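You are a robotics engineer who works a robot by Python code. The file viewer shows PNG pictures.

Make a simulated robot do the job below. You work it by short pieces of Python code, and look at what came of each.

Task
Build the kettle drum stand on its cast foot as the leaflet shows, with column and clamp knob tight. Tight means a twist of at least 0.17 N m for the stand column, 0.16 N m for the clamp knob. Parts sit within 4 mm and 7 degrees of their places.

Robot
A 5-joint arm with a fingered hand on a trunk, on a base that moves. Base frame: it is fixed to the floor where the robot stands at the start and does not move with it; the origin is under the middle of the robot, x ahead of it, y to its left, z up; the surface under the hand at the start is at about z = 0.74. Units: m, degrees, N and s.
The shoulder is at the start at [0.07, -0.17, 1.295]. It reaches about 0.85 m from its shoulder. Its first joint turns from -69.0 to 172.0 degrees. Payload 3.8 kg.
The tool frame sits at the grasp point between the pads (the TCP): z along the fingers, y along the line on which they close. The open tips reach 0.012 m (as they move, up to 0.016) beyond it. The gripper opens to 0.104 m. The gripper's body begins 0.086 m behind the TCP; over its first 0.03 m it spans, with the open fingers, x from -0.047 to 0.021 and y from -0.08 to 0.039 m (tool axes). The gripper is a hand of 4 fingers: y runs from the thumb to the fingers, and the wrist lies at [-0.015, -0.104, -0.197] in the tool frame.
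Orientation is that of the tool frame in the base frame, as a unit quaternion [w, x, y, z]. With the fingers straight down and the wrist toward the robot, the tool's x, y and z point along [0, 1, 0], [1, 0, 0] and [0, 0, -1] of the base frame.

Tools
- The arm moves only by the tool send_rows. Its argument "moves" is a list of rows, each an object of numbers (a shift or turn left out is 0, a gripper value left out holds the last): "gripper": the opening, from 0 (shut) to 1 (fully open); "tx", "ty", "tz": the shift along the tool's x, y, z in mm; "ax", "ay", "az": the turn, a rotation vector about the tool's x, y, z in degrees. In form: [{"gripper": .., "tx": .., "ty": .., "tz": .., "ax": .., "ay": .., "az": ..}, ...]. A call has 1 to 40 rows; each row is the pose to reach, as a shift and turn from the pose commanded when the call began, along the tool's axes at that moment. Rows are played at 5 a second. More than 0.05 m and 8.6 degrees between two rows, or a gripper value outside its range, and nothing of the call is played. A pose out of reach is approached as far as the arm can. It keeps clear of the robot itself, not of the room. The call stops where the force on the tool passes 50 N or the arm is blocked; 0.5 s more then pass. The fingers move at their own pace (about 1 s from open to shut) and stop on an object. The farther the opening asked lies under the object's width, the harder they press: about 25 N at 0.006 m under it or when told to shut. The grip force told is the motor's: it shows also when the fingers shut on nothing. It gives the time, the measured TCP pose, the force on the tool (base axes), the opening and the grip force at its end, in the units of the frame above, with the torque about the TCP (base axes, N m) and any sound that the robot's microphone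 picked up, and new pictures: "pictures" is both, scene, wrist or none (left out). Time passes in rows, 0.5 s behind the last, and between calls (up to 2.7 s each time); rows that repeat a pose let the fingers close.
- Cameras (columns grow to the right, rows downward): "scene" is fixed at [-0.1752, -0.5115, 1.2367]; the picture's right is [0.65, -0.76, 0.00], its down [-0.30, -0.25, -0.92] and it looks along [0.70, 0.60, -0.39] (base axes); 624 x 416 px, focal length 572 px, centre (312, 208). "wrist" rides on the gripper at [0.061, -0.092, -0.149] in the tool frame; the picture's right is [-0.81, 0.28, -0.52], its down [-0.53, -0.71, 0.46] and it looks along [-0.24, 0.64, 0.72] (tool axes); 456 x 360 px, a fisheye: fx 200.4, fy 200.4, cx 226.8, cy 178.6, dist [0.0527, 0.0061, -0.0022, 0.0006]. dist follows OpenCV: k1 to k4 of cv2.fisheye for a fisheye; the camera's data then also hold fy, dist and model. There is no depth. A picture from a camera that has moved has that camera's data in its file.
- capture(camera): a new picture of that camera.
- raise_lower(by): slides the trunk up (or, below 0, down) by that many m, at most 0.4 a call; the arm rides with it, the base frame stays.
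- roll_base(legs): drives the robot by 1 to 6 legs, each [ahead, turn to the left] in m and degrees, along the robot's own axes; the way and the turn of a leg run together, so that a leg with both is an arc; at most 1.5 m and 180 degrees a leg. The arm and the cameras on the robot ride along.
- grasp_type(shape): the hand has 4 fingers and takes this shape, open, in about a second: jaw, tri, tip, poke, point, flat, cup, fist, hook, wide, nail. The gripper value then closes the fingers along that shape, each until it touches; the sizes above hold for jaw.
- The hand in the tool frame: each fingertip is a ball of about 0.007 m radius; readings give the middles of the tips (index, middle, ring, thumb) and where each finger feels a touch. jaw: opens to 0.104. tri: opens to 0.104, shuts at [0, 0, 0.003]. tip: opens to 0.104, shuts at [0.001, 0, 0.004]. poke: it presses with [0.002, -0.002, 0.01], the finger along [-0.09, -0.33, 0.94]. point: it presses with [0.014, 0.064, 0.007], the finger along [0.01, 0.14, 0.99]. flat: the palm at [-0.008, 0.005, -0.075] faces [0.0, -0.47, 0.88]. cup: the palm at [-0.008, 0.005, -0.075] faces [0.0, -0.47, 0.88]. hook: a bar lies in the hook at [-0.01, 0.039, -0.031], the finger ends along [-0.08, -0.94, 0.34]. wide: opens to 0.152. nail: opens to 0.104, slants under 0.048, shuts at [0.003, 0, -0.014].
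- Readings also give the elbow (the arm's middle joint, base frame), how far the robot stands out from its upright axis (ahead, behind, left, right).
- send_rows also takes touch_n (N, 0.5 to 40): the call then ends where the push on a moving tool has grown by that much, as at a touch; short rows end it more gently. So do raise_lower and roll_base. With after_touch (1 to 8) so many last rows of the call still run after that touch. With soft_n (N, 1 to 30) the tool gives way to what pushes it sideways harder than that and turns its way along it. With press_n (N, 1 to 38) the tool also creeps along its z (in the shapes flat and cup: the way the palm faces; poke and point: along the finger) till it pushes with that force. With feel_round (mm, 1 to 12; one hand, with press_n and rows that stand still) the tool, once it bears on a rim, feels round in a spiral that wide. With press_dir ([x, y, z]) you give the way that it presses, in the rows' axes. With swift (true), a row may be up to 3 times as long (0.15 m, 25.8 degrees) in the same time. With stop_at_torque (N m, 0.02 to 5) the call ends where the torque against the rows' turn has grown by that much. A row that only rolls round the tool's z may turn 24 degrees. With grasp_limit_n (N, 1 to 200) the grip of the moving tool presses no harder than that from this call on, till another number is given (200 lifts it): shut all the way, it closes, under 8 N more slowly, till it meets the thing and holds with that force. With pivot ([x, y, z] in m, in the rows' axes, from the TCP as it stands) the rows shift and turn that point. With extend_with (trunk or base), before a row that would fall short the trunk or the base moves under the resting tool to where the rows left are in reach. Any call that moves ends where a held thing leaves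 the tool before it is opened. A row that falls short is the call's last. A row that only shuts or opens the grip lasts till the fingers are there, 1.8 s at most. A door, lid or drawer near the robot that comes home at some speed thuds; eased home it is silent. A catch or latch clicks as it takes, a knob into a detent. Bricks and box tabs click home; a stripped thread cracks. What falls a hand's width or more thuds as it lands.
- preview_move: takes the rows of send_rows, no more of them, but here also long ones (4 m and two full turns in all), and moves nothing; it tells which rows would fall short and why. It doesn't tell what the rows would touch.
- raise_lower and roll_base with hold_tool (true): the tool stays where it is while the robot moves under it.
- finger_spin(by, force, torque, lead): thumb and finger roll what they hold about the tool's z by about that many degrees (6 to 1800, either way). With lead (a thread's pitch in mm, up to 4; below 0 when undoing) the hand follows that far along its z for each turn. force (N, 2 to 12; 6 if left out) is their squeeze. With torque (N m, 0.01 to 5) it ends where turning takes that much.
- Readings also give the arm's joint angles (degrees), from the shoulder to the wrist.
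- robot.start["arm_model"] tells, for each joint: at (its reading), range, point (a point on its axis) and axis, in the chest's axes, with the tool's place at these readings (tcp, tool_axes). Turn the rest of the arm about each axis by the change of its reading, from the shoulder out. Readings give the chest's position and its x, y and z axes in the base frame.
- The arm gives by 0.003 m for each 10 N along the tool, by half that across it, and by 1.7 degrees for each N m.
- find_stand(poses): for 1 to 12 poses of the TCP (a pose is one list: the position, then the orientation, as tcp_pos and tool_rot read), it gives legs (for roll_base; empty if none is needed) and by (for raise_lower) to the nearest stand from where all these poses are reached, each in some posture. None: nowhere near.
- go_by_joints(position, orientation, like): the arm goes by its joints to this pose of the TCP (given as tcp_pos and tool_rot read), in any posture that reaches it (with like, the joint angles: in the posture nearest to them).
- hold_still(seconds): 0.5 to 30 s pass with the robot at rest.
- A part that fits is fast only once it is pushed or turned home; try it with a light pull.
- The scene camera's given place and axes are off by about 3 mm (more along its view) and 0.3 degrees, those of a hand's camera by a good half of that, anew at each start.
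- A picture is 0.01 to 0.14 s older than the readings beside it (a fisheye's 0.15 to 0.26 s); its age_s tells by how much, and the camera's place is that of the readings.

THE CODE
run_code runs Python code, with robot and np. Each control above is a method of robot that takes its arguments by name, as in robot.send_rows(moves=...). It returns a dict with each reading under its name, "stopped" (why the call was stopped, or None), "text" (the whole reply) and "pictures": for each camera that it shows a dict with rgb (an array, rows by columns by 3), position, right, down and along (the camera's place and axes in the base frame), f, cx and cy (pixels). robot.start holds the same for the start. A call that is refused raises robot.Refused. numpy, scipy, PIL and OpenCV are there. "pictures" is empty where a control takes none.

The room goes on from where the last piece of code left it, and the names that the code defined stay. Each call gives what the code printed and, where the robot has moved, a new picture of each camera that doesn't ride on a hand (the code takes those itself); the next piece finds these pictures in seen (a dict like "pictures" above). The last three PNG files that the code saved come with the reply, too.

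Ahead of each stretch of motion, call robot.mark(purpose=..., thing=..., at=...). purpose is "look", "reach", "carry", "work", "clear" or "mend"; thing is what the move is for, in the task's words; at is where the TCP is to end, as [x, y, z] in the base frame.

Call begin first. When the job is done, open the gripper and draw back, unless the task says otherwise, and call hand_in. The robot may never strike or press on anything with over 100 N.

Request:
begin()

```text
The code runs in /workdir/runs/start0.
time: 0.0
tcp_pos: [0.5206, -0.2939, 0.9828]
tool_rot: [0.001, 0.707, 0.707, 0.0]
contact_force: [0.0, 0.6, -0.2]
wrist_torque: [0.02, 0.0, 0.0]
grip_width: 0.1038
gripper_force: 0.1
shape: jaw
fingertips: [[0.0064, 0.0581, 0.003], [-0.0111, 0.0592, 0.0038], [-0.0282, 0.059, -0.0001], [0.0002, -0.0595, 0.0015]]
joint angles: [-53.0, 146.2, 0.0, 114.2, 0.0, -24.2, 146.2]
elbow: [0.3131, -0.3593, 1.4395]
trunk travel left (down, up): [-0.747, 0.193]
robot x, y, heading: [-0.0015, 0.0007, -0.2]
stands out: [0.597, 0.272, 0.309, 0.431]
chest position: [0.0005, 0.0002, 1.294]
chest axes: [[1.0, 0.0, -0.0001], [0.0, 1.0, 0.0002], [0.0001, -0.0002, 1.0]]
at 0 s; pictures: scene
```

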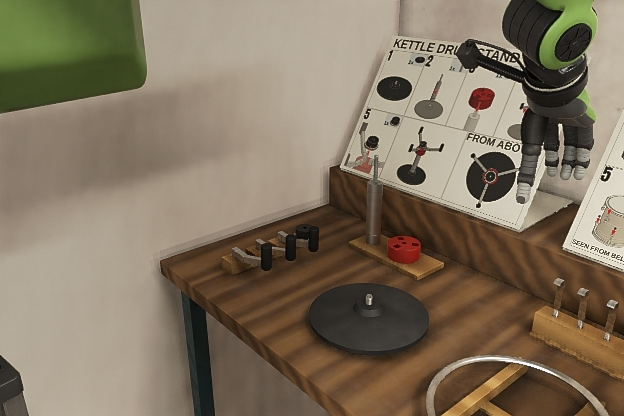

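```python
from PIL import Image
import cv2, json
print({k:v for k,v in robot.start.items() if k not in('pictures','text')})
s=robot.capture(camera='scene'); w=robot.capture(camera='wrist')
print(s.keys()); 
S=s['pictures']['scene']; W=w['pictures']['wrist']
print({k:v for k,v in S.items() if k!='rgb'}); print({k:v for k,v in W.items() if k!='rgb'})
def save(rgb,name,box=None,k=3):
    im=Image.fromarray(np.asarray(rgb).astype(np.uint8))
    if box: im=im.crop(box)
    im=im.resize((int(im.width*k),int(im.height*k)),Image.LANCZOS); im.save(name)
save(S['rgb'],'a.png',(330,20,624,240),4)
save(S['rgb'],'b.png',(200,140,460,370),4)
save(W['rgb'],'c.png',None,2.5)
```

```text
{'stopped': None, 'time': 0.0, 'tcp_pos': [0.5206, -0.2939, 0.9828], 'tool_rot': [0.001, 0.707, 0.707, 0.0], 'contact_force': [0.0, 0.6, -0.2], 'wrist_torque': [0.02, 0.0, 0.0], 'grip_width': 0.1038, 'gripper_force': 0.1, 'shape': 'jaw', 'fingertips': [[0.0064, 0.0581, 0.003], [-0.0111, 0.0592, 0.0038], [-0.0282, 0.059, -0.0001], [0.0002, -0.0595, 0.0015]], 'joint angles': [-53.0, 146.2, 0.0, 114.2, 0.0, -24.2, 146.2], 'elbow': [0.3131, -0.3593, 1.4395], 'trunk travel left (down, up)': [-0.747, 0.193], 'robot x, y, heading': [-0.0015, 0.0007, -0.2], 'stands out': [0.597, 0.272, 0.309, 0.431], 'chest position': [0.0005, 0.0002, 1.294], 'chest axes': [[1.0, 0.0, -0.0001], [0.0, 1.0, 0.0002], [0.0001, -0.0002, 1.0]], 'arm_model': {'at': [-53.0, 146.2, 0.0, 114.23, 0.0, -24.23, 146.2], 'range': [[-66.0, 170.0], [-23.0, 147.0], [0.0, 0.0], [2.0, 144.0], [0.0, 0.0], [-115.0, 115.0], [-172.0, 172.0]], 'point': [[0.0699, -0.1001, 0.0001], [0.0699, -0.1693, 0.0001], [0.1375, -0.226, 0.0511], [0.3131, -0.3582, 0.1463], [0.3634, -0.3525, 0.0654], [0.4167, -0.3085, -0.1146], [0.4498, -0.3085, -0.1585]], 'axis': [[0.0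, -1.0, 0.0002], [-0.6018, 0.0002, 0.7986], [0.0, 0.0, 0.0], [0.4443, 0.8311, 0.3346], [0.0, 0.0, 0.0], [0.4443, 0.8311, 0.3346], [0.6018, -0.0002, -0.7986]], 'slides': [False, False, False, False, False, False, False], 'tcp': [0.5212, -0.2936, -0.3118], 'tool_axes': [[0.0, 1.0, -0.0002], [1.0, 0.0, 0.0], [0.0, -0.0002, -1.0]]}}
dict_keys(['stopped', 'text', 'taken', 'pictures'])
{'position': array([-0.1752, -0.5115,  1.2367]), 'right': array([ 0.6479, -0.7617,  0.    ]), 'down': array([-0.2997, -0.2549, -0.9194]), 'along': array([ 0.7003,  0.5956, -0.3934]), 'f': 571.5, 'cx': 312.0, 'cy': 208.0, 'age_s': 0.128}
{'position': array([ 0.4302, -0.2333,  1.1329]), 'right': array([ 0.2748, -0.8111,  0.5163]), 'down': array([-0.7138, -0.5319, -0.4556]), 'along': array([ 0.6442, -0.2433, -0.7252]), 'f': 200.4, 'cx': 226.8, 'cy': 178.6, 'fy': 200.4, 'dist': array([ 0.0527,  0.0061, -0.0022,  0.0006]), 'model': 'fisheye', 'age_s': 0.227}
at 0 s; pictures: a.png, b.png, c.png
```

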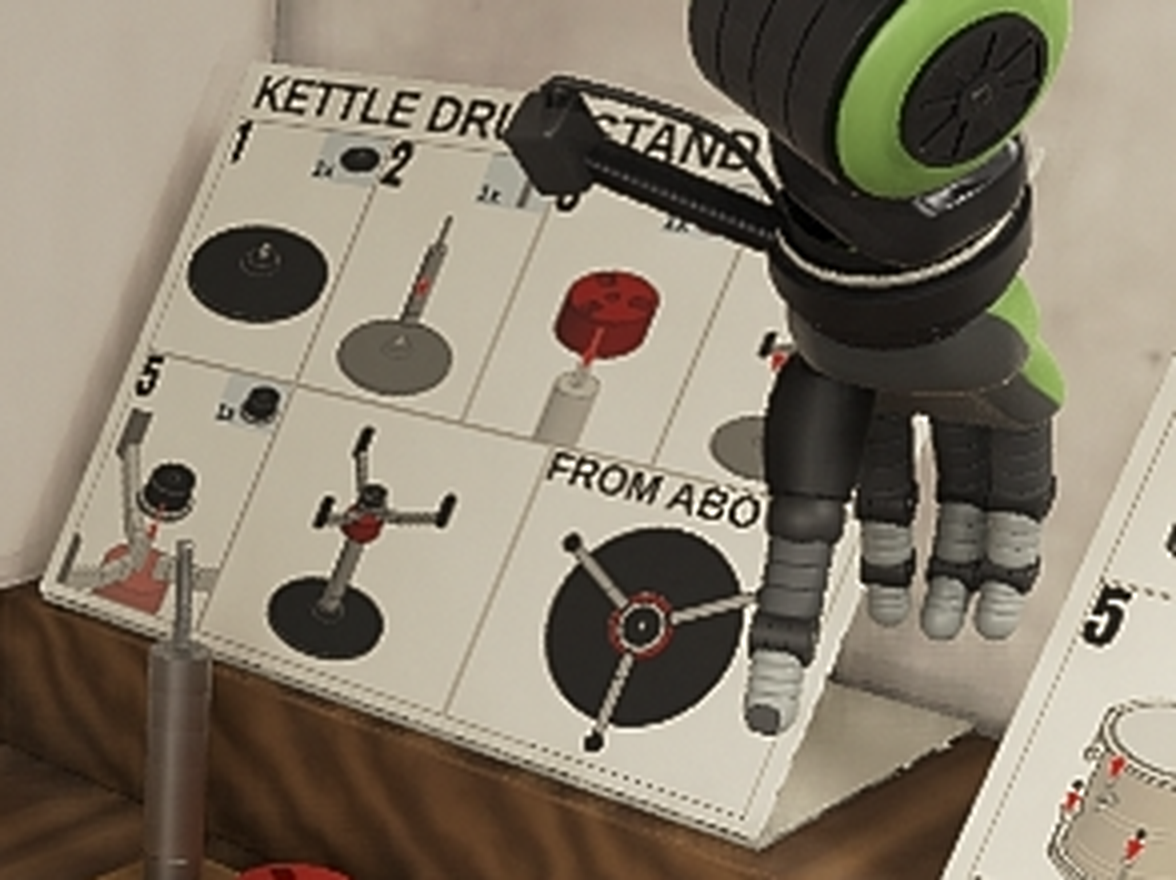

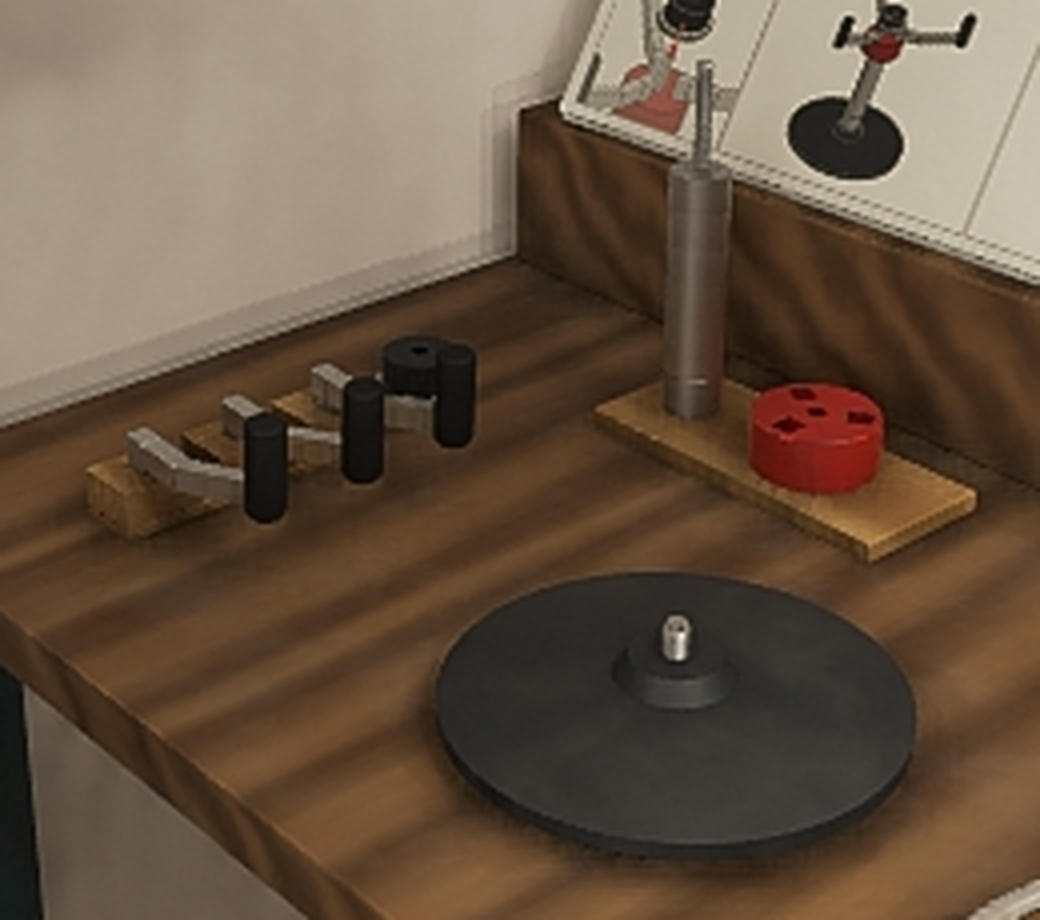

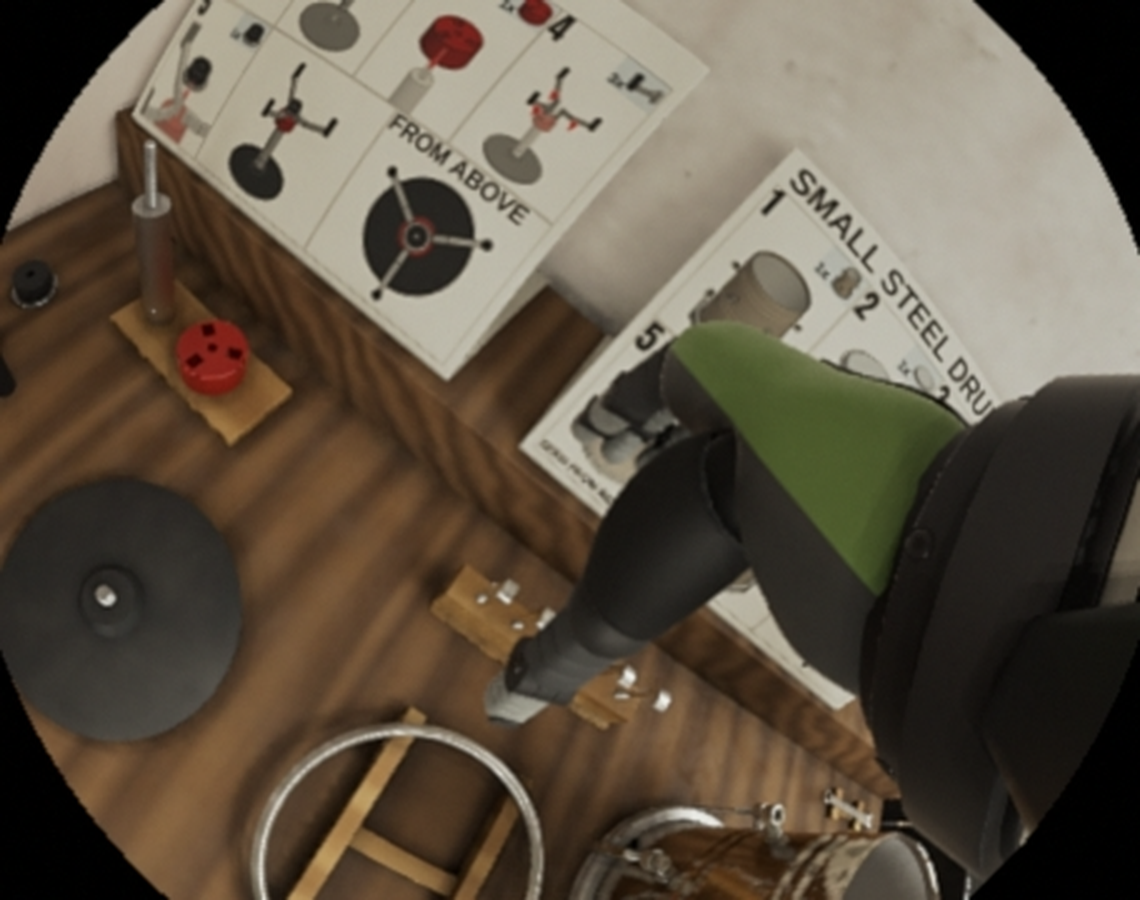

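```python
from scipy.spatial.transform import Rotation as Rot
def avg(cam,n=8):
    ps=[robot.capture(camera=cam)['pictures'][cam] for _ in range(n)]
    p=dict(ps[-1]); p['rgb']=np.mean([q['rgb'].astype(float) for q in ps],0); return p
S0=avg('scene',12); W0=avg('wrist',12)
def ray(P,u,v):
    x=(u-P['cx'])/P['f']; y=(v-P['cy'])/P.get('fy',P['f'])
    if P.get('model')=='fisheye':
        td=np.hypot(x,y); t=td; k=P['dist']
        for _ in range(20):
            t=td/(1+k[0]*t**2+k[1]*t**4+k[2]*t**6+k[3]*t**8)
        d=np.array([np.sin(t)*x/max(td,1e-9),np.sin(t)*y/max(td,1e-9),np.cos(t)])
    else: d=np.array([x,y,1.])
    r=d[0]*np.array(P['right'])+d[1]*np.array(P['down'])+d[2]*np.array(P['along'])
    return r/np.linalg.norm(r)
def proj(P,X):
    X=np.asarray(X,float); d=X-np.array(P['position'])
    x=d@np.array(P['right']);y=d@np.array(P['down']);z=d@np.array(P['along'])
    if P.get('model')=='fisheye':
        r=np.hypot(x,y); t=np.arctan2(r,z);k=P['dist']; td=t*(1+k[0]*t**2+k[1]*t**4+k[2]*t**6+k[3]*t**8)
        return np.stack([P['cx']+P['f']*td*x/r,P['cy']+P['f']*td*y/r],-1)
    return np.stack([P['cx']+P['f']*x/z,P['cy']+P['f']*y/z],-1)
def onz(P,u,v,z):
    r=ray(P,u,v);p=np.array(P['position']);return p+r*(z-p[2])/r[2]
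def tri(*obs):
    A=np.zeros((3,3));b=np.zeros(3)
    for P,u,v in obs:
        r=ray(P,u,v);M=np.eye(3)-np.outer(r,r);A+=M;b+=M@np.array(P['position'])
    X=np.linalg.solve(A,b)
    return X,[ (proj(P,X)-[u,v]).round(1) for P,u,v in obs]
from PIL import ImageDraw
def zoom(P,name,box,k=8,grid=10,gam=1.0,pts=None):
    rgb=np.clip(255*(np.asarray(P['rgb'],float)/255)**gam,0,255)
    im=Image.fromarray(rgb.astype(np.uint8)).crop(box); im=im.resize((im.width*k,im.height*k),Image.BICUBIC)
    d=ImageDraw.Draw(im)
    if grid:
        for u in range((box[0]//grid+1)*grid,box[2],grid):
            x=(u-box[0]+.5)*k; d.line([x,0,x,8],fill=(0,255,255)); d.text((x+2,8),str(u),fill=(0,255,255))
            for v in range((box[1]//grid+1)*grid,box[3],grid):
                y=(v-box[1]+.5)*k; d.point([x,y],fill=(0,255,255)); d.point([x+1,y],fill=(0,255,255))
        for v in range((box[1]//grid+1)*grid,box[3],grid):
            y=(v-box[1]+.5)*k; d.line([0,y,8,y],fill=(0,255,255)); d.text((10,y-4),str(v),fill=(0,255,255))
    if pts is not None:
        for u,v in np.asarray(pts).reshape(-1,2):
            x=(u-box[0]+.5)*k;y=(v-box[1]+.5)*k; d.ellipse([x-1.5,y-1.5,x+1.5,y+1.5],fill=(0,255,0))
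    im.save(name)
zoom(S0,'a.png',(210,210,330,290),10,gam=.7)
zoom(S0,'b.png',(335,145,455,325),7,gam=.8)
zoom(W0,'c.png',(0,0,230,190),6,gam=.8)
```

```text
at 0 s; pictures: a.png, b.png, c.png
```

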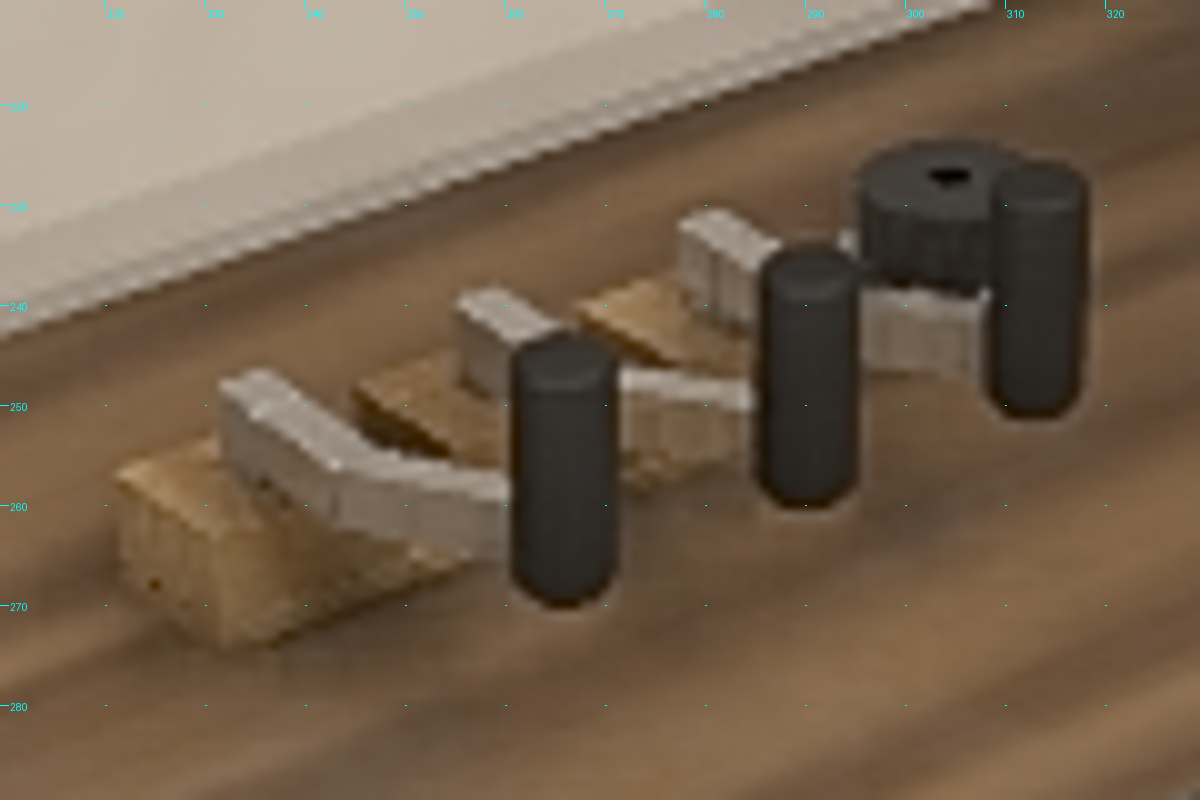

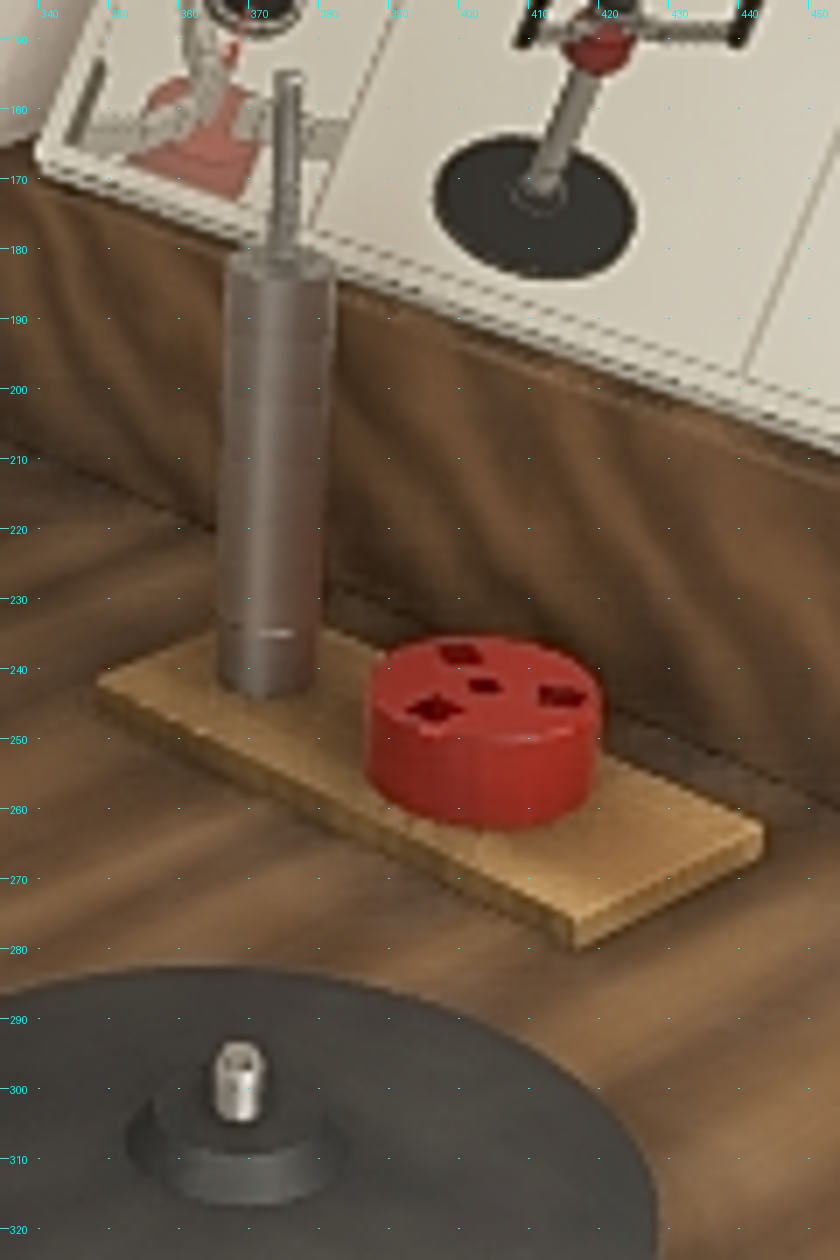

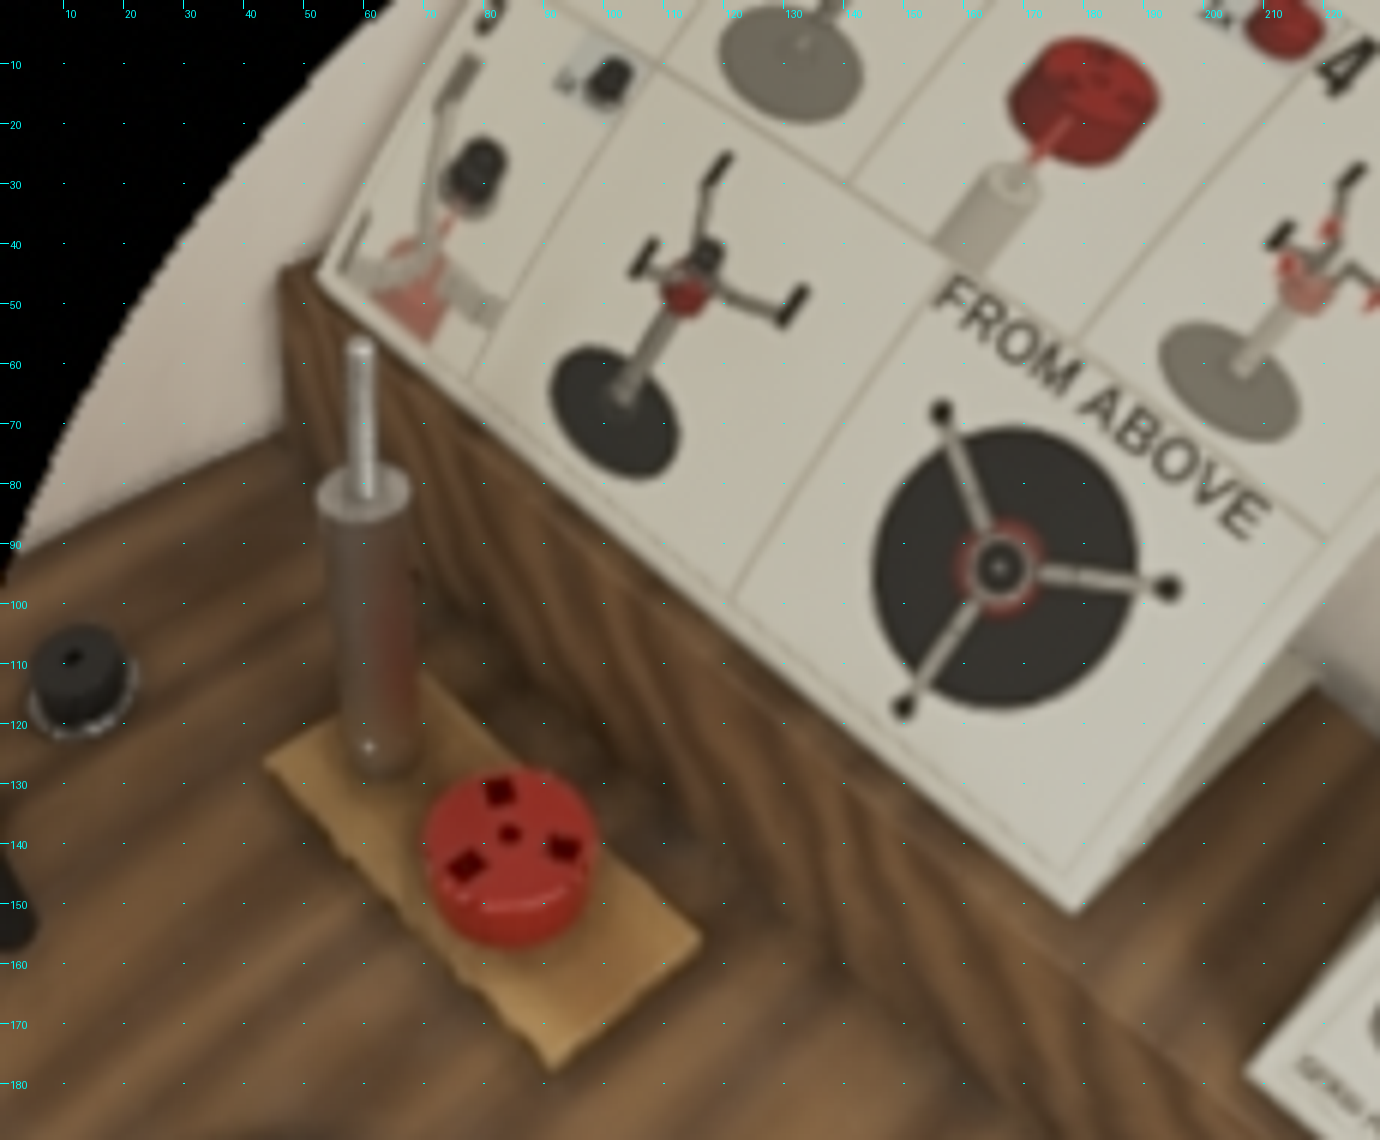

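```python
zoom(W0,'c.png',(0,180,110,310),8,gam=.7)
zoom(W0,'b.png',(180,0,290,100),10,gam=1,grid=0)
zoom(S0,'a.png',(335,40,525,200),7,gam=1,grid=0)
print('stud top',tri((S0,368.7,295.3),(W0,41,237)))
print('col tip',tri((S0,375.5,155.3),(W0,59.7,57)))
print('col shoulder',tri((S0,374.7,182.3),(W0,60,81)))
print('hub hole',tri((S0,403.7,242.4),(W0,84.3,138.3)))
print('hub h1',tri((S0,400.3,237.8),(W0,82.8,131.3)))
print('hub h2',tri((S0,414.8,243.9),(W0,93.3,140.7)))
print('hub h3',tri((S0,396.5,245.8),(W0,77,143.7)))
print('knob hole',tri((S0,304.4,226.9),(W0,11.6,108.9)))
print('board c',tri((S0,417,275.6),(W0,91.5,177)))
print('board c',tri((S0,443.5,262.5),(W0,116,155.7)))
print('board c',tri((S0,348.5,241.7),(W0,43.5,126.3)))
```

```text
stud top (array([ 0.43231741, -0.1052348 ,  0.7854847 ]), [array([0.2, 0.1]), array([-0.2, -0.1])])
col tip (array([0.63838083, 0.03200076, 0.92274443]), [array([0.1, 0. ]), array([-0., -0.])])
col shoulder (array([0.63863052, 0.03201805, 0.87200198]), [array([-0.3, -0.3]), array([0.3, 0.3])])
hub hole (array([ 0.62645733, -0.04369801,  0.77920029]), [array([-0.3, -0.2]), array([0.3, 0.1])])
hub h1 (array([ 0.63735281, -0.0295894 ,  0.77982275]), [array([-0.4, -0.2]), array([0.3, 0.2])])
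hub h2 (array([ 0.63367981, -0.06201007,  0.77941504]), [array([-0.4, -0.2]), array([0.4, 0.1])])
hub h3 (array([ 0.60738978, -0.04094519,  0.77885236]), [array([-0.3, -0.1]), array([0.3, 0.1])])
knob hole (array([0.58588716, 0.15568446, 0.76382573]), [array([-0.1, -0.2]), array([0.2, 0.1])])
board c (array([ 0.57830763, -0.10190113,  0.75396563]), [array([-0.3, -0.1]), array([0.3, 0.1])])
board c (array([ 0.65018123, -0.1119352 ,  0.75272523]), [array([-0.7, -0.1]), array([0.5, 0.1])])
board c (array([0.60551863, 0.06307481, 0.75434499]), [array([-0.4, -0.3]), array([0.4, 0.2])])
at 0 s; pictures: c.png, b.png, a.png
```

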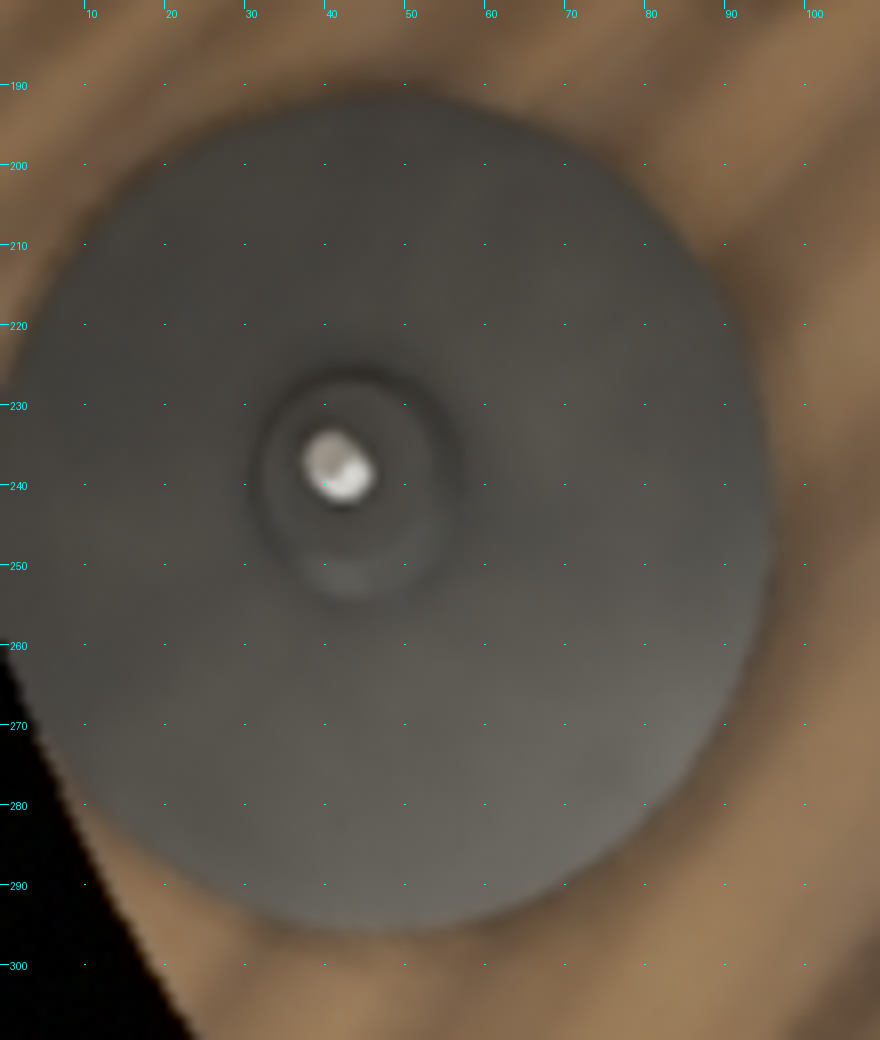

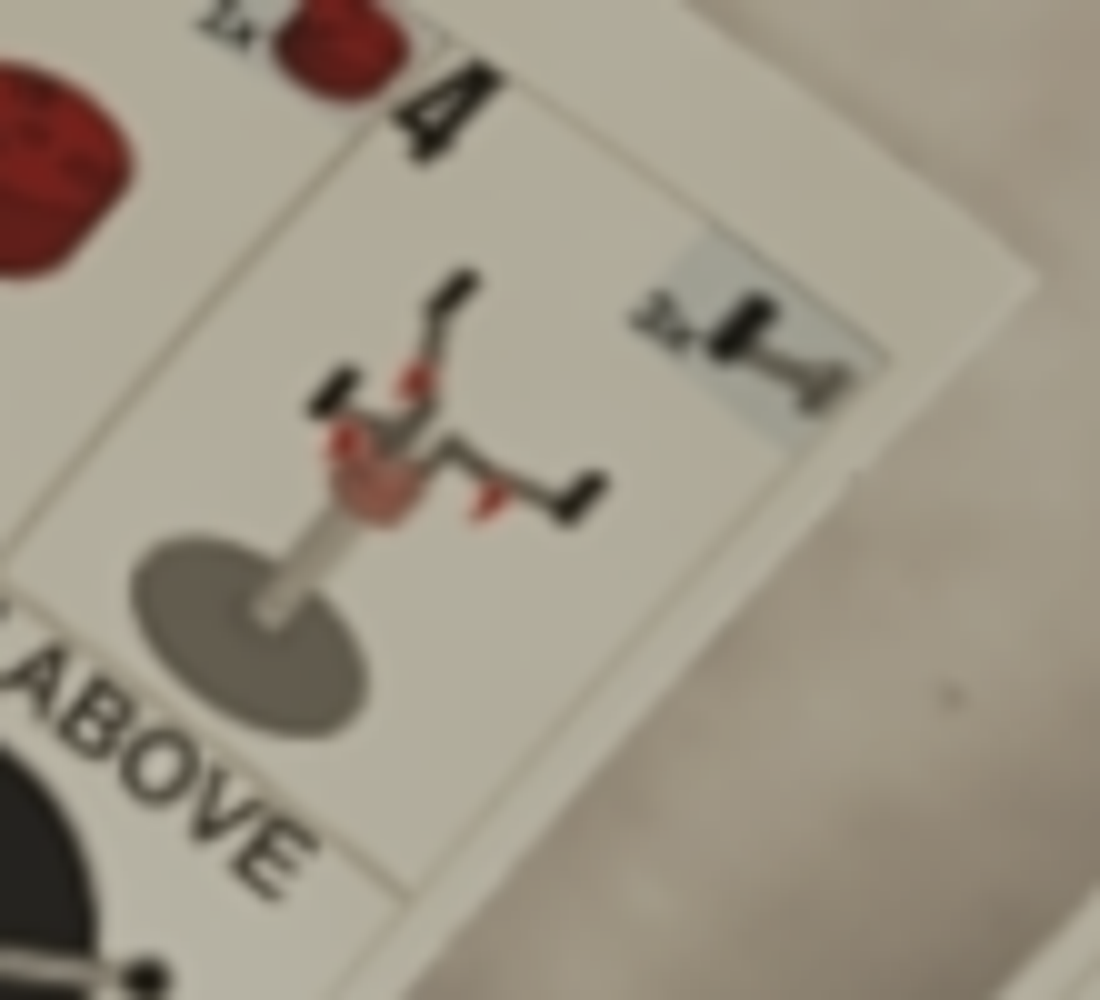

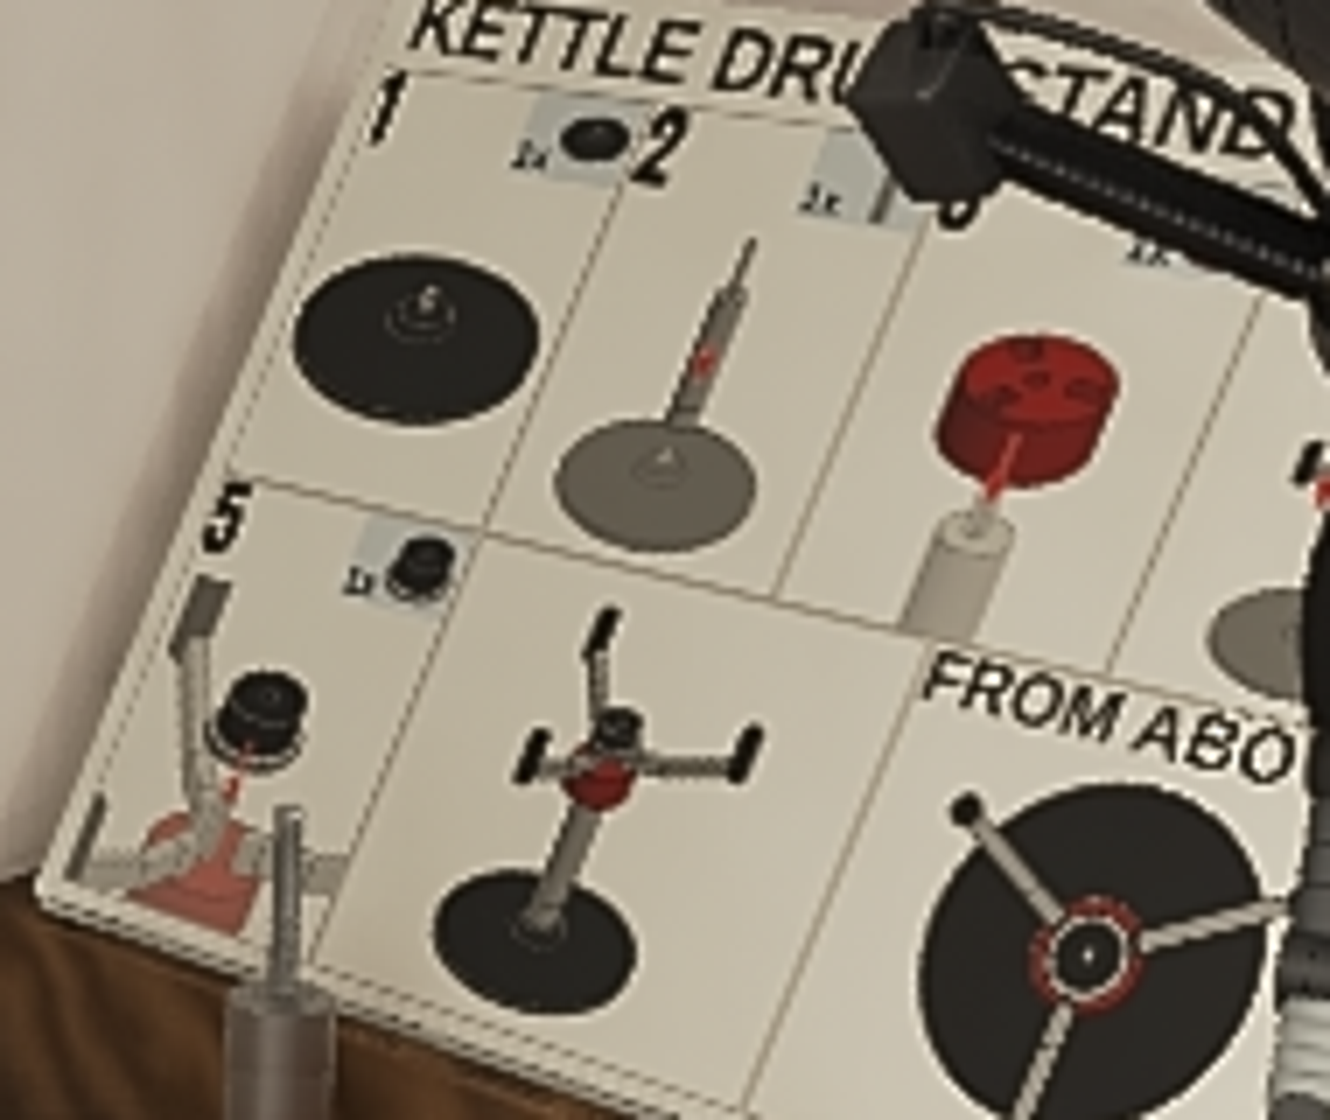

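```python
from scipy.optimize import least_squares
AM=robot.start['arm_model']
q0=np.array(AM['at']); PT=np.array(AM['point']); AX=np.array(AM['axis']); TCP0=np.array(AM['tcp']); R0=np.array(AM['tool_axes']).T
JI=[0,1,3,5,6]; RNG=np.array(AM['range'])[JI]
def fk(q5,full=False):
    R=np.eye(3);t=np.zeros(3);pts=[]
    for j,q in zip(JI,q5):
        a=AX[j]/np.linalg.norm(AX[j]); Rj=Rot.from_rotvec(a*np.radians(q-q0[j])).as_matrix()
        pts.append(R@PT[j]+t)
        t=t+R@(PT[j]-Rj@PT[j]); R=R@Rj
    if full: return R@TCP0+t,R@R0,pts
    return R@TCP0+t,R@R0
def Rz(a): return Rot.from_euler('z',a,degrees=True).as_matrix()
RD=np.array([[0,1,0],[1,0,0],[0,0,-1.]]).T
def Rdown(yaw): return Rz(yaw)@RD
def quat(R):
    q=Rot.from_matrix(R).as_quat(); return [float(q[3]),float(q[0]),float(q[1]),float(q[2])]
def Rq(q): return Rot.from_quat([q[1],q[2],q[3],q[0]]).as_matrix()
rng=np.random.default_rng(0)
def ik(p,R,base=(0,0,0),n=8,seed=None):
    Rb=Rz(base[2]); pl=Rb.T@(np.array(p)-[base[0],base[1],0]); Rl=Rb.T@R
    lo=np.r_[RNG[:,0],0.547*100];hi=np.r_[RNG[:,1],1.487*100]
    def f(x):
        pp,RR=fk(x[:5]); return np.r_[(pp+[0,0,x[5]/100]-pl)*1000,np.degrees(Rot.from_matrix(RR@Rl.T).as_rotvec())*3]
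    out=[]
    seeds=([np.clip(seed,lo+1e-3,hi-1e-3)] if seed is not None else [])+[lo+(hi-lo)*rng.random(6) for _ in range(n)]
    for x0 in seeds:
        r=least_squares(f,x0,bounds=(lo,hi),max_nfev=40)
        if r.cost<0.3 and not any(np.abs(r.x-o).max()<2 for o in out): out.append(r.x)
    return out
import time;t=time.time()
for name,p in [('foot',(0.432,-0.105,0.89)),('col',(0.6385,0.032,0.86)),('arms',(0.5,0.13,0.78))]:
    for yaw in range(-90,181,30):
        print(name,yaw,[o.round(0).tolist() for o in ik(p,Rdown(yaw),n=6)])
print(time.time()-t)
```

```text
foot -90 []
foot -60 []
foot -30 []
foot 0 []
foot 30 []
foot 60 []
foot 90 []
foot 120 []
foot 150 []
foot 180 []
col -90 []
col -60 []
col -30 []
col 0 []
col 30 [[35.0, -18.0, 73.0, -74.0, -24.0, 124.0]]
col 60 []
col 90 []
col 120 []
col 150 []
col 180 []
arms -90 []
arms -60 []
arms -30 []
arms 0 []
arms 30 []
arms 60 []
arms 90 []
arms 120 []
arms 150 []
arms 180 []
13.787291526794434
at 0 s; pictures: none, as the robot has not moved
```

```python
print(ik([0.5206,-0.2939,0.9828],Rdown(0),n=20))
for name,p in [('foot',(0.432,-0.105,0.89)),('col',(0.6385,0.032,0.86)),('arms',(0.5,0.13,0.78))]:
    for yaw in [-30,0,30,60,90]:
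        r=robot.find_stand(poses=[list(p)+quat(Rdown(yaw))])
        print(name,yaw,r['text'])
cur_p=np.array(robot.start['tcp_pos']);cur_R=Rq(robot.start['tool_rot'])
def row(p,R,p0,R0_,g=None):
    t=R0_.T@(np.array(p)-p0)*1000; a=np.degrees(Rot.from_matrix(R0_.T@R).as_rotvec())
    d=dict(tx=float(t[0]),ty=float(t[1]),tz=float(t[2]),ax=float(a[0]),ay=float(a[1]),az=float(a[2]))
    if g is not None:d['gripper']=float(g)
    return d
for yaw in [0,20,40]:
    print(robot.preview_move(moves=[row((0.6385,0.032,0.96),Rdown(yaw),cur_p,cur_R)])['text'])
    print(robot.preview_move(moves=[row((0.432,-0.105,0.96),Rdown(yaw),cur_p,cur_R)])['text'])
```

```text
[array([-52.98640703, 146.04731302, 114.31120629, -24.2948199 ,
       146.0542099 , 129.48285046])]
foot -30 legs: None
by: None
foot 0 legs: [[-0.15, 0.0], [0.0, 15.0]]
by: 0.1
foot 30 legs: [[0.0, 63.4], [-0.1677, 0.0], [0.0, -48.4]]
by: 0.0
foot 60 legs: [[-0.075, 0.0], [0.0, 15.0]]
by: -0.2
foot 90 legs: [[0.0, 15.0]]
by: -0.4
col -30 legs: [[0.0, -45.0], [0.1061, 0.0], [0.0, 105.0]]
by: 0.0
col 0 legs: [[0.0, 30.0]]
by: -0.2
col 30 legs: []
by: -0.3
col 60 legs: [[0.0, -26.6], [0.1677, 0.0], [0.0, 86.6]]
by: 0.0
col 90 legs: [[0.0, -90.0], [0.225, 0.0], [0.0, 150.0]]
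by: -0.2
arms -30 legs: [[0.0, -45.0], [-0.1061, 0.0], [0.0, 105.0]]
by: 0.0
arms 0 legs: [[0.0, 60.0]]
by: -0.1
arms 30 legs: [[0.0, 60.0]]
by: 0.1
arms 60 legs: [[0.0, 60.0]]
by: -0.1
arms 90 legs: [[0.075, 0.0], [0.0, 60.0]]
by: -0.1
would fall short: row 1 (row 1: joint 2 at its end (1 is at the shoulder); short by 0.345 m and 0.0 degrees; no clear posture reaches the last pose from here; with extend_with the robot looks for a place from which the rows are in reach)
fingertips at the last pose, as now bent (base frame): [[0.697, 0.038, 0.957], [0.698, 0.021, 0.956], [0.698, 0.004, 0.96], [0.58, 0.032, 0.959]]
would fall short: row 1 (row 1: joint 2 at its end (1 is at the shoulder); short by 0.204 m and 0.0 degrees; no clear posture reaches the last pose from here; with extend_with the robot looks for a place from which the rows are in reach)
fingertips at the last pose, as now bent (base frame): [[0.491, -0.099, 0.957], [0.492, -0.116, 0.956], [0.492, -0.133, 0.96], [0.374, -0.105, 0.959]]
would fall short: row 1 (row 1: joint 2 at its end (1 is at the shoulder); short by 0.345 m and 20.0 degrees; no clear posture reaches the last pose from here; with extend_with the robot looks for a place from which the rows are in reach)
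fingertips at the last pose, as now bent (base frame): [[0.692, 0.058, 0.957], [0.698, 0.042, 0.956], [0.704, 0.026, 0.96], [0.584, 0.012, 0.958]]
would fall short: row 1 (row 1: joint 2 at its end (1 is at the shoulder); short by 0.205 m and 20.0 degrees; no clear posture reaches the last pose from here; with extend_with the robot looks for a place from which the rows are in reach)
fingertips at the last pose, as now bent (base frame): [[0.485, -0.079, 0.957], [0.492, -0.095, 0.956], [0.498, -0.111, 0.96], [0.377, -0.125, 0.959]]
would fall short: row 1 (row 1: joint 2 at its end (1 is at the shoulder); short by 0.345 m and 39.0 degrees; no clear posture reaches the last pose from here; it does with the tool turned by [-10.0, 11.0, 0.0] degrees about the base axes; with extend_with the robot looks for a place from which the rows are in reach)
fingertips at the last pose, as now bent (base frame): [[0.68, 0.074, 0.957], [0.691, 0.062, 0.956], [0.702, 0.049, 0.96], [0.594, -0.006, 0.958]]
would fall short: row 1 (row 1: joint 2 at its end (1 is at the shoulder); short by 0.205 m and 39.0 degrees; no clear posture reaches the last pose from here; with extend_with the robot looks for a place from which the rows are in reach)
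fingertips at the last pose, as now bent (base frame): [[0.473, -0.063, 0.958], [0.485, -0.075, 0.957], [0.496, -0.088, 0.96], [0.387, -0.143, 0.959]]
at 0 s; pictures: scene
```

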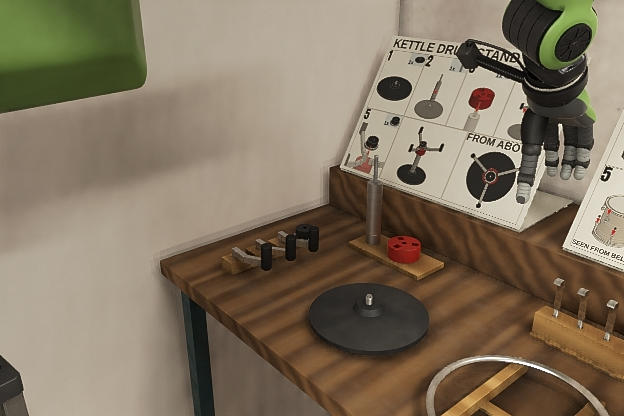

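```python
for n,(u,v) in dict(corner=(160,261),edge=(318,400),backcorner=(330,205),wall=(240,232),hoop=(430,390)).items(): print(n,onz(S0,u,v,0.743).round(3))
for n,(u,v) in dict(a1bot=(265.8,268),a2bot=(290,258.5),a3bot=(312.7,249.5),b1=(232,274),b2=(256,266.5)).items(): print(n,onz(S0,u,v,0.743).round(3),onz(S0,u,v,0.76).round(3))
print('leaflet',tri((S0,339.6,166.5),(W0,52.5,45)), tri((S0,520,231),(W0,178.3,151.5)))
try:
    import matplotlib; matplotlib.use('Agg'); import matplotlib.pyplot as plt; print('mpl')
except Exception as e: print(e)
def nrm(v): return v/np.linalg.norm(v)
def rot(a,deg): return Rot.from_rotvec(nrm(a)*np.radians(deg)).as_matrix()
def sang(a,b,ax):
    a=a-ax*(a@ax);b=b-ax*(b@ax); return np.degrees(np.arctan2(np.cross(a,b)@ax,a@b))
def wrap(a): return (a+180)%360-180
A0,A1,A3,A6=nrm(AX[0]),nrm(AX[1]),nrm(AX[3]),nrm(AX[6])
def family(Rl,dth=3,dq=4):
    a6=Rl@R0.T@A6; out=[]
    for th in np.arange(0.5,360,dth):
        n=rot(a6,th)@(Rl@R0.T@A3)
        for sg in (1,-1):
            a1=sg*nrm(np.cross(n,A0)); d0=sang(A1,a1,A0); Ra=rot(A0,d0)
            d1=sang(Ra@A3,n,a1); Rb=rot(a1,d1)@Ra
            Q0=wrap(q0[0]+d0-50)+50;Q1=wrap(q0[1]+d1-60)+60
            Q6=wrap(q0[6]-th)
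            if not(RNG[0,0]<Q0<RNG[0,1] and RNG[1,0]<Q1<RNG[1,1] and abs(Q6)<172):continue
            d35=sang(Rb@A6,a6,n)
            for Q3 in np.arange(4,144,dq):
                Q5=wrap(q0[5]+d35-(Q3-q0[3]))
                if abs(Q5)<115:
                    q=[Q0,Q1,Q3,Q5,Q6];p,R=fk(q); out.append(np.r_[p,q,np.abs(R-Rl).max()])
    return np.array(out)
FAM={y:family(Rdown(y)) for y in [-60,-30,-15,-5,5,15,30,45,60,90,120,150]}
print({y:(len(f),f[:,-1].max().round(4) if len(f) else 0) for y,f in FAM.items()})
```

```text
corner [0.341 0.287 0.743]
edge [ 0.251 -0.159  0.743]
backcorner [0.742 0.216 0.743]
wall [0.517 0.267 0.743]
hoop [ 0.356 -0.255  0.743]
a1bot [0.446 0.124 0.743] [0.425 0.102 0.76 ]
a2bot [0.5   0.115 0.743] [0.476 0.094 0.76 ]
a3bot [0.554 0.107 0.743] [0.529 0.085 0.76 ]
b1 [0.393 0.153 0.743] [0.373 0.13  0.76 ]
b2 [0.439 0.141 0.743] [0.417 0.118 0.76 ]
leaflet (array([0.74069234, 0.19097366, 0.84012059]), [array([-0.2, -0.3]), array([0.2, 0.3])]) (array([ 0.68599735, -0.22287973,  0.83476171]), [array([-0.9,  0.2]), array([ 0.8, -0. ])])
No module named 'matplotlib'
{-60: (1871, np.float64(0.0)), -30: (2021, np.float64(0.0)), -15: (2178, np.float64(0.0)), -5: (2213, np.float64(0.0)), 5: (2149, np.float64(0.0)), 15: (1797, np.float64(0.0)), 30: (1449, np.float64(0.0)), 45: (1075, np.float64(0.0)), 60: (1076, np.float64(0.0)), 90: (995, np.float64(0.0)), 120: (586, np.float64(0.0)), 150: (446, np.float64(0.0))}
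at 0 s; pictures: none, as the robot has not moved
```

```python
def plotfam(F,name,zlo=-0.62,zhi=0.05):
    keys=list(F); nc=4; W_=400; img=np.full(((len(keys)+nc-1)//nc*W_,nc*W_,3),255,np.uint8)
    for i,k in enumerate(keys):
        sub=np.full((W_,W_,3),255,np.uint8); f=F[k]
        px=lambda x,y:(int(W_*(0.5-y)/1.4),int(W_*(1.0-x)/1.4))
        for g in np.arange(-1,1.01,.1):
            c=(200,200,200) if abs(g)>.01 else (0,0,0)
            cv2.line(sub,px(g,-1),px(g,1),c);cv2.line(sub,px(-1,g),px(1,g),c)
        for r in f[np.argsort(-f[:,2])]:
            if zlo<r[2]<zhi:
                c=cv2.applyColorMap(np.uint8([[255*(r[2]-zlo)/(zhi-zlo)]]),cv2.COLORMAP_JET)[0,0][::-1]
                cv2.circle(sub,px(r[0],r[1]),2,tuple(int(x) for x in c),-1)
        cv2.putText(sub,str(k),(10,25),0,.8,(0,0,0),2)
        img[i//nc*W_:(i//nc+1)*W_,i%nc*W_:(i%nc+1)*W_]=sub
    Image.fromarray(img).save(name)
FAM={y:family(Rdown(y),1.5,3) for y in [-90,-60,-30,-15,-5,5,15,30,45,60,90,120]}
plotfam(FAM,'a.png',-0.72,0.0)
```

```text
at 0 s; pictures: a.png
```

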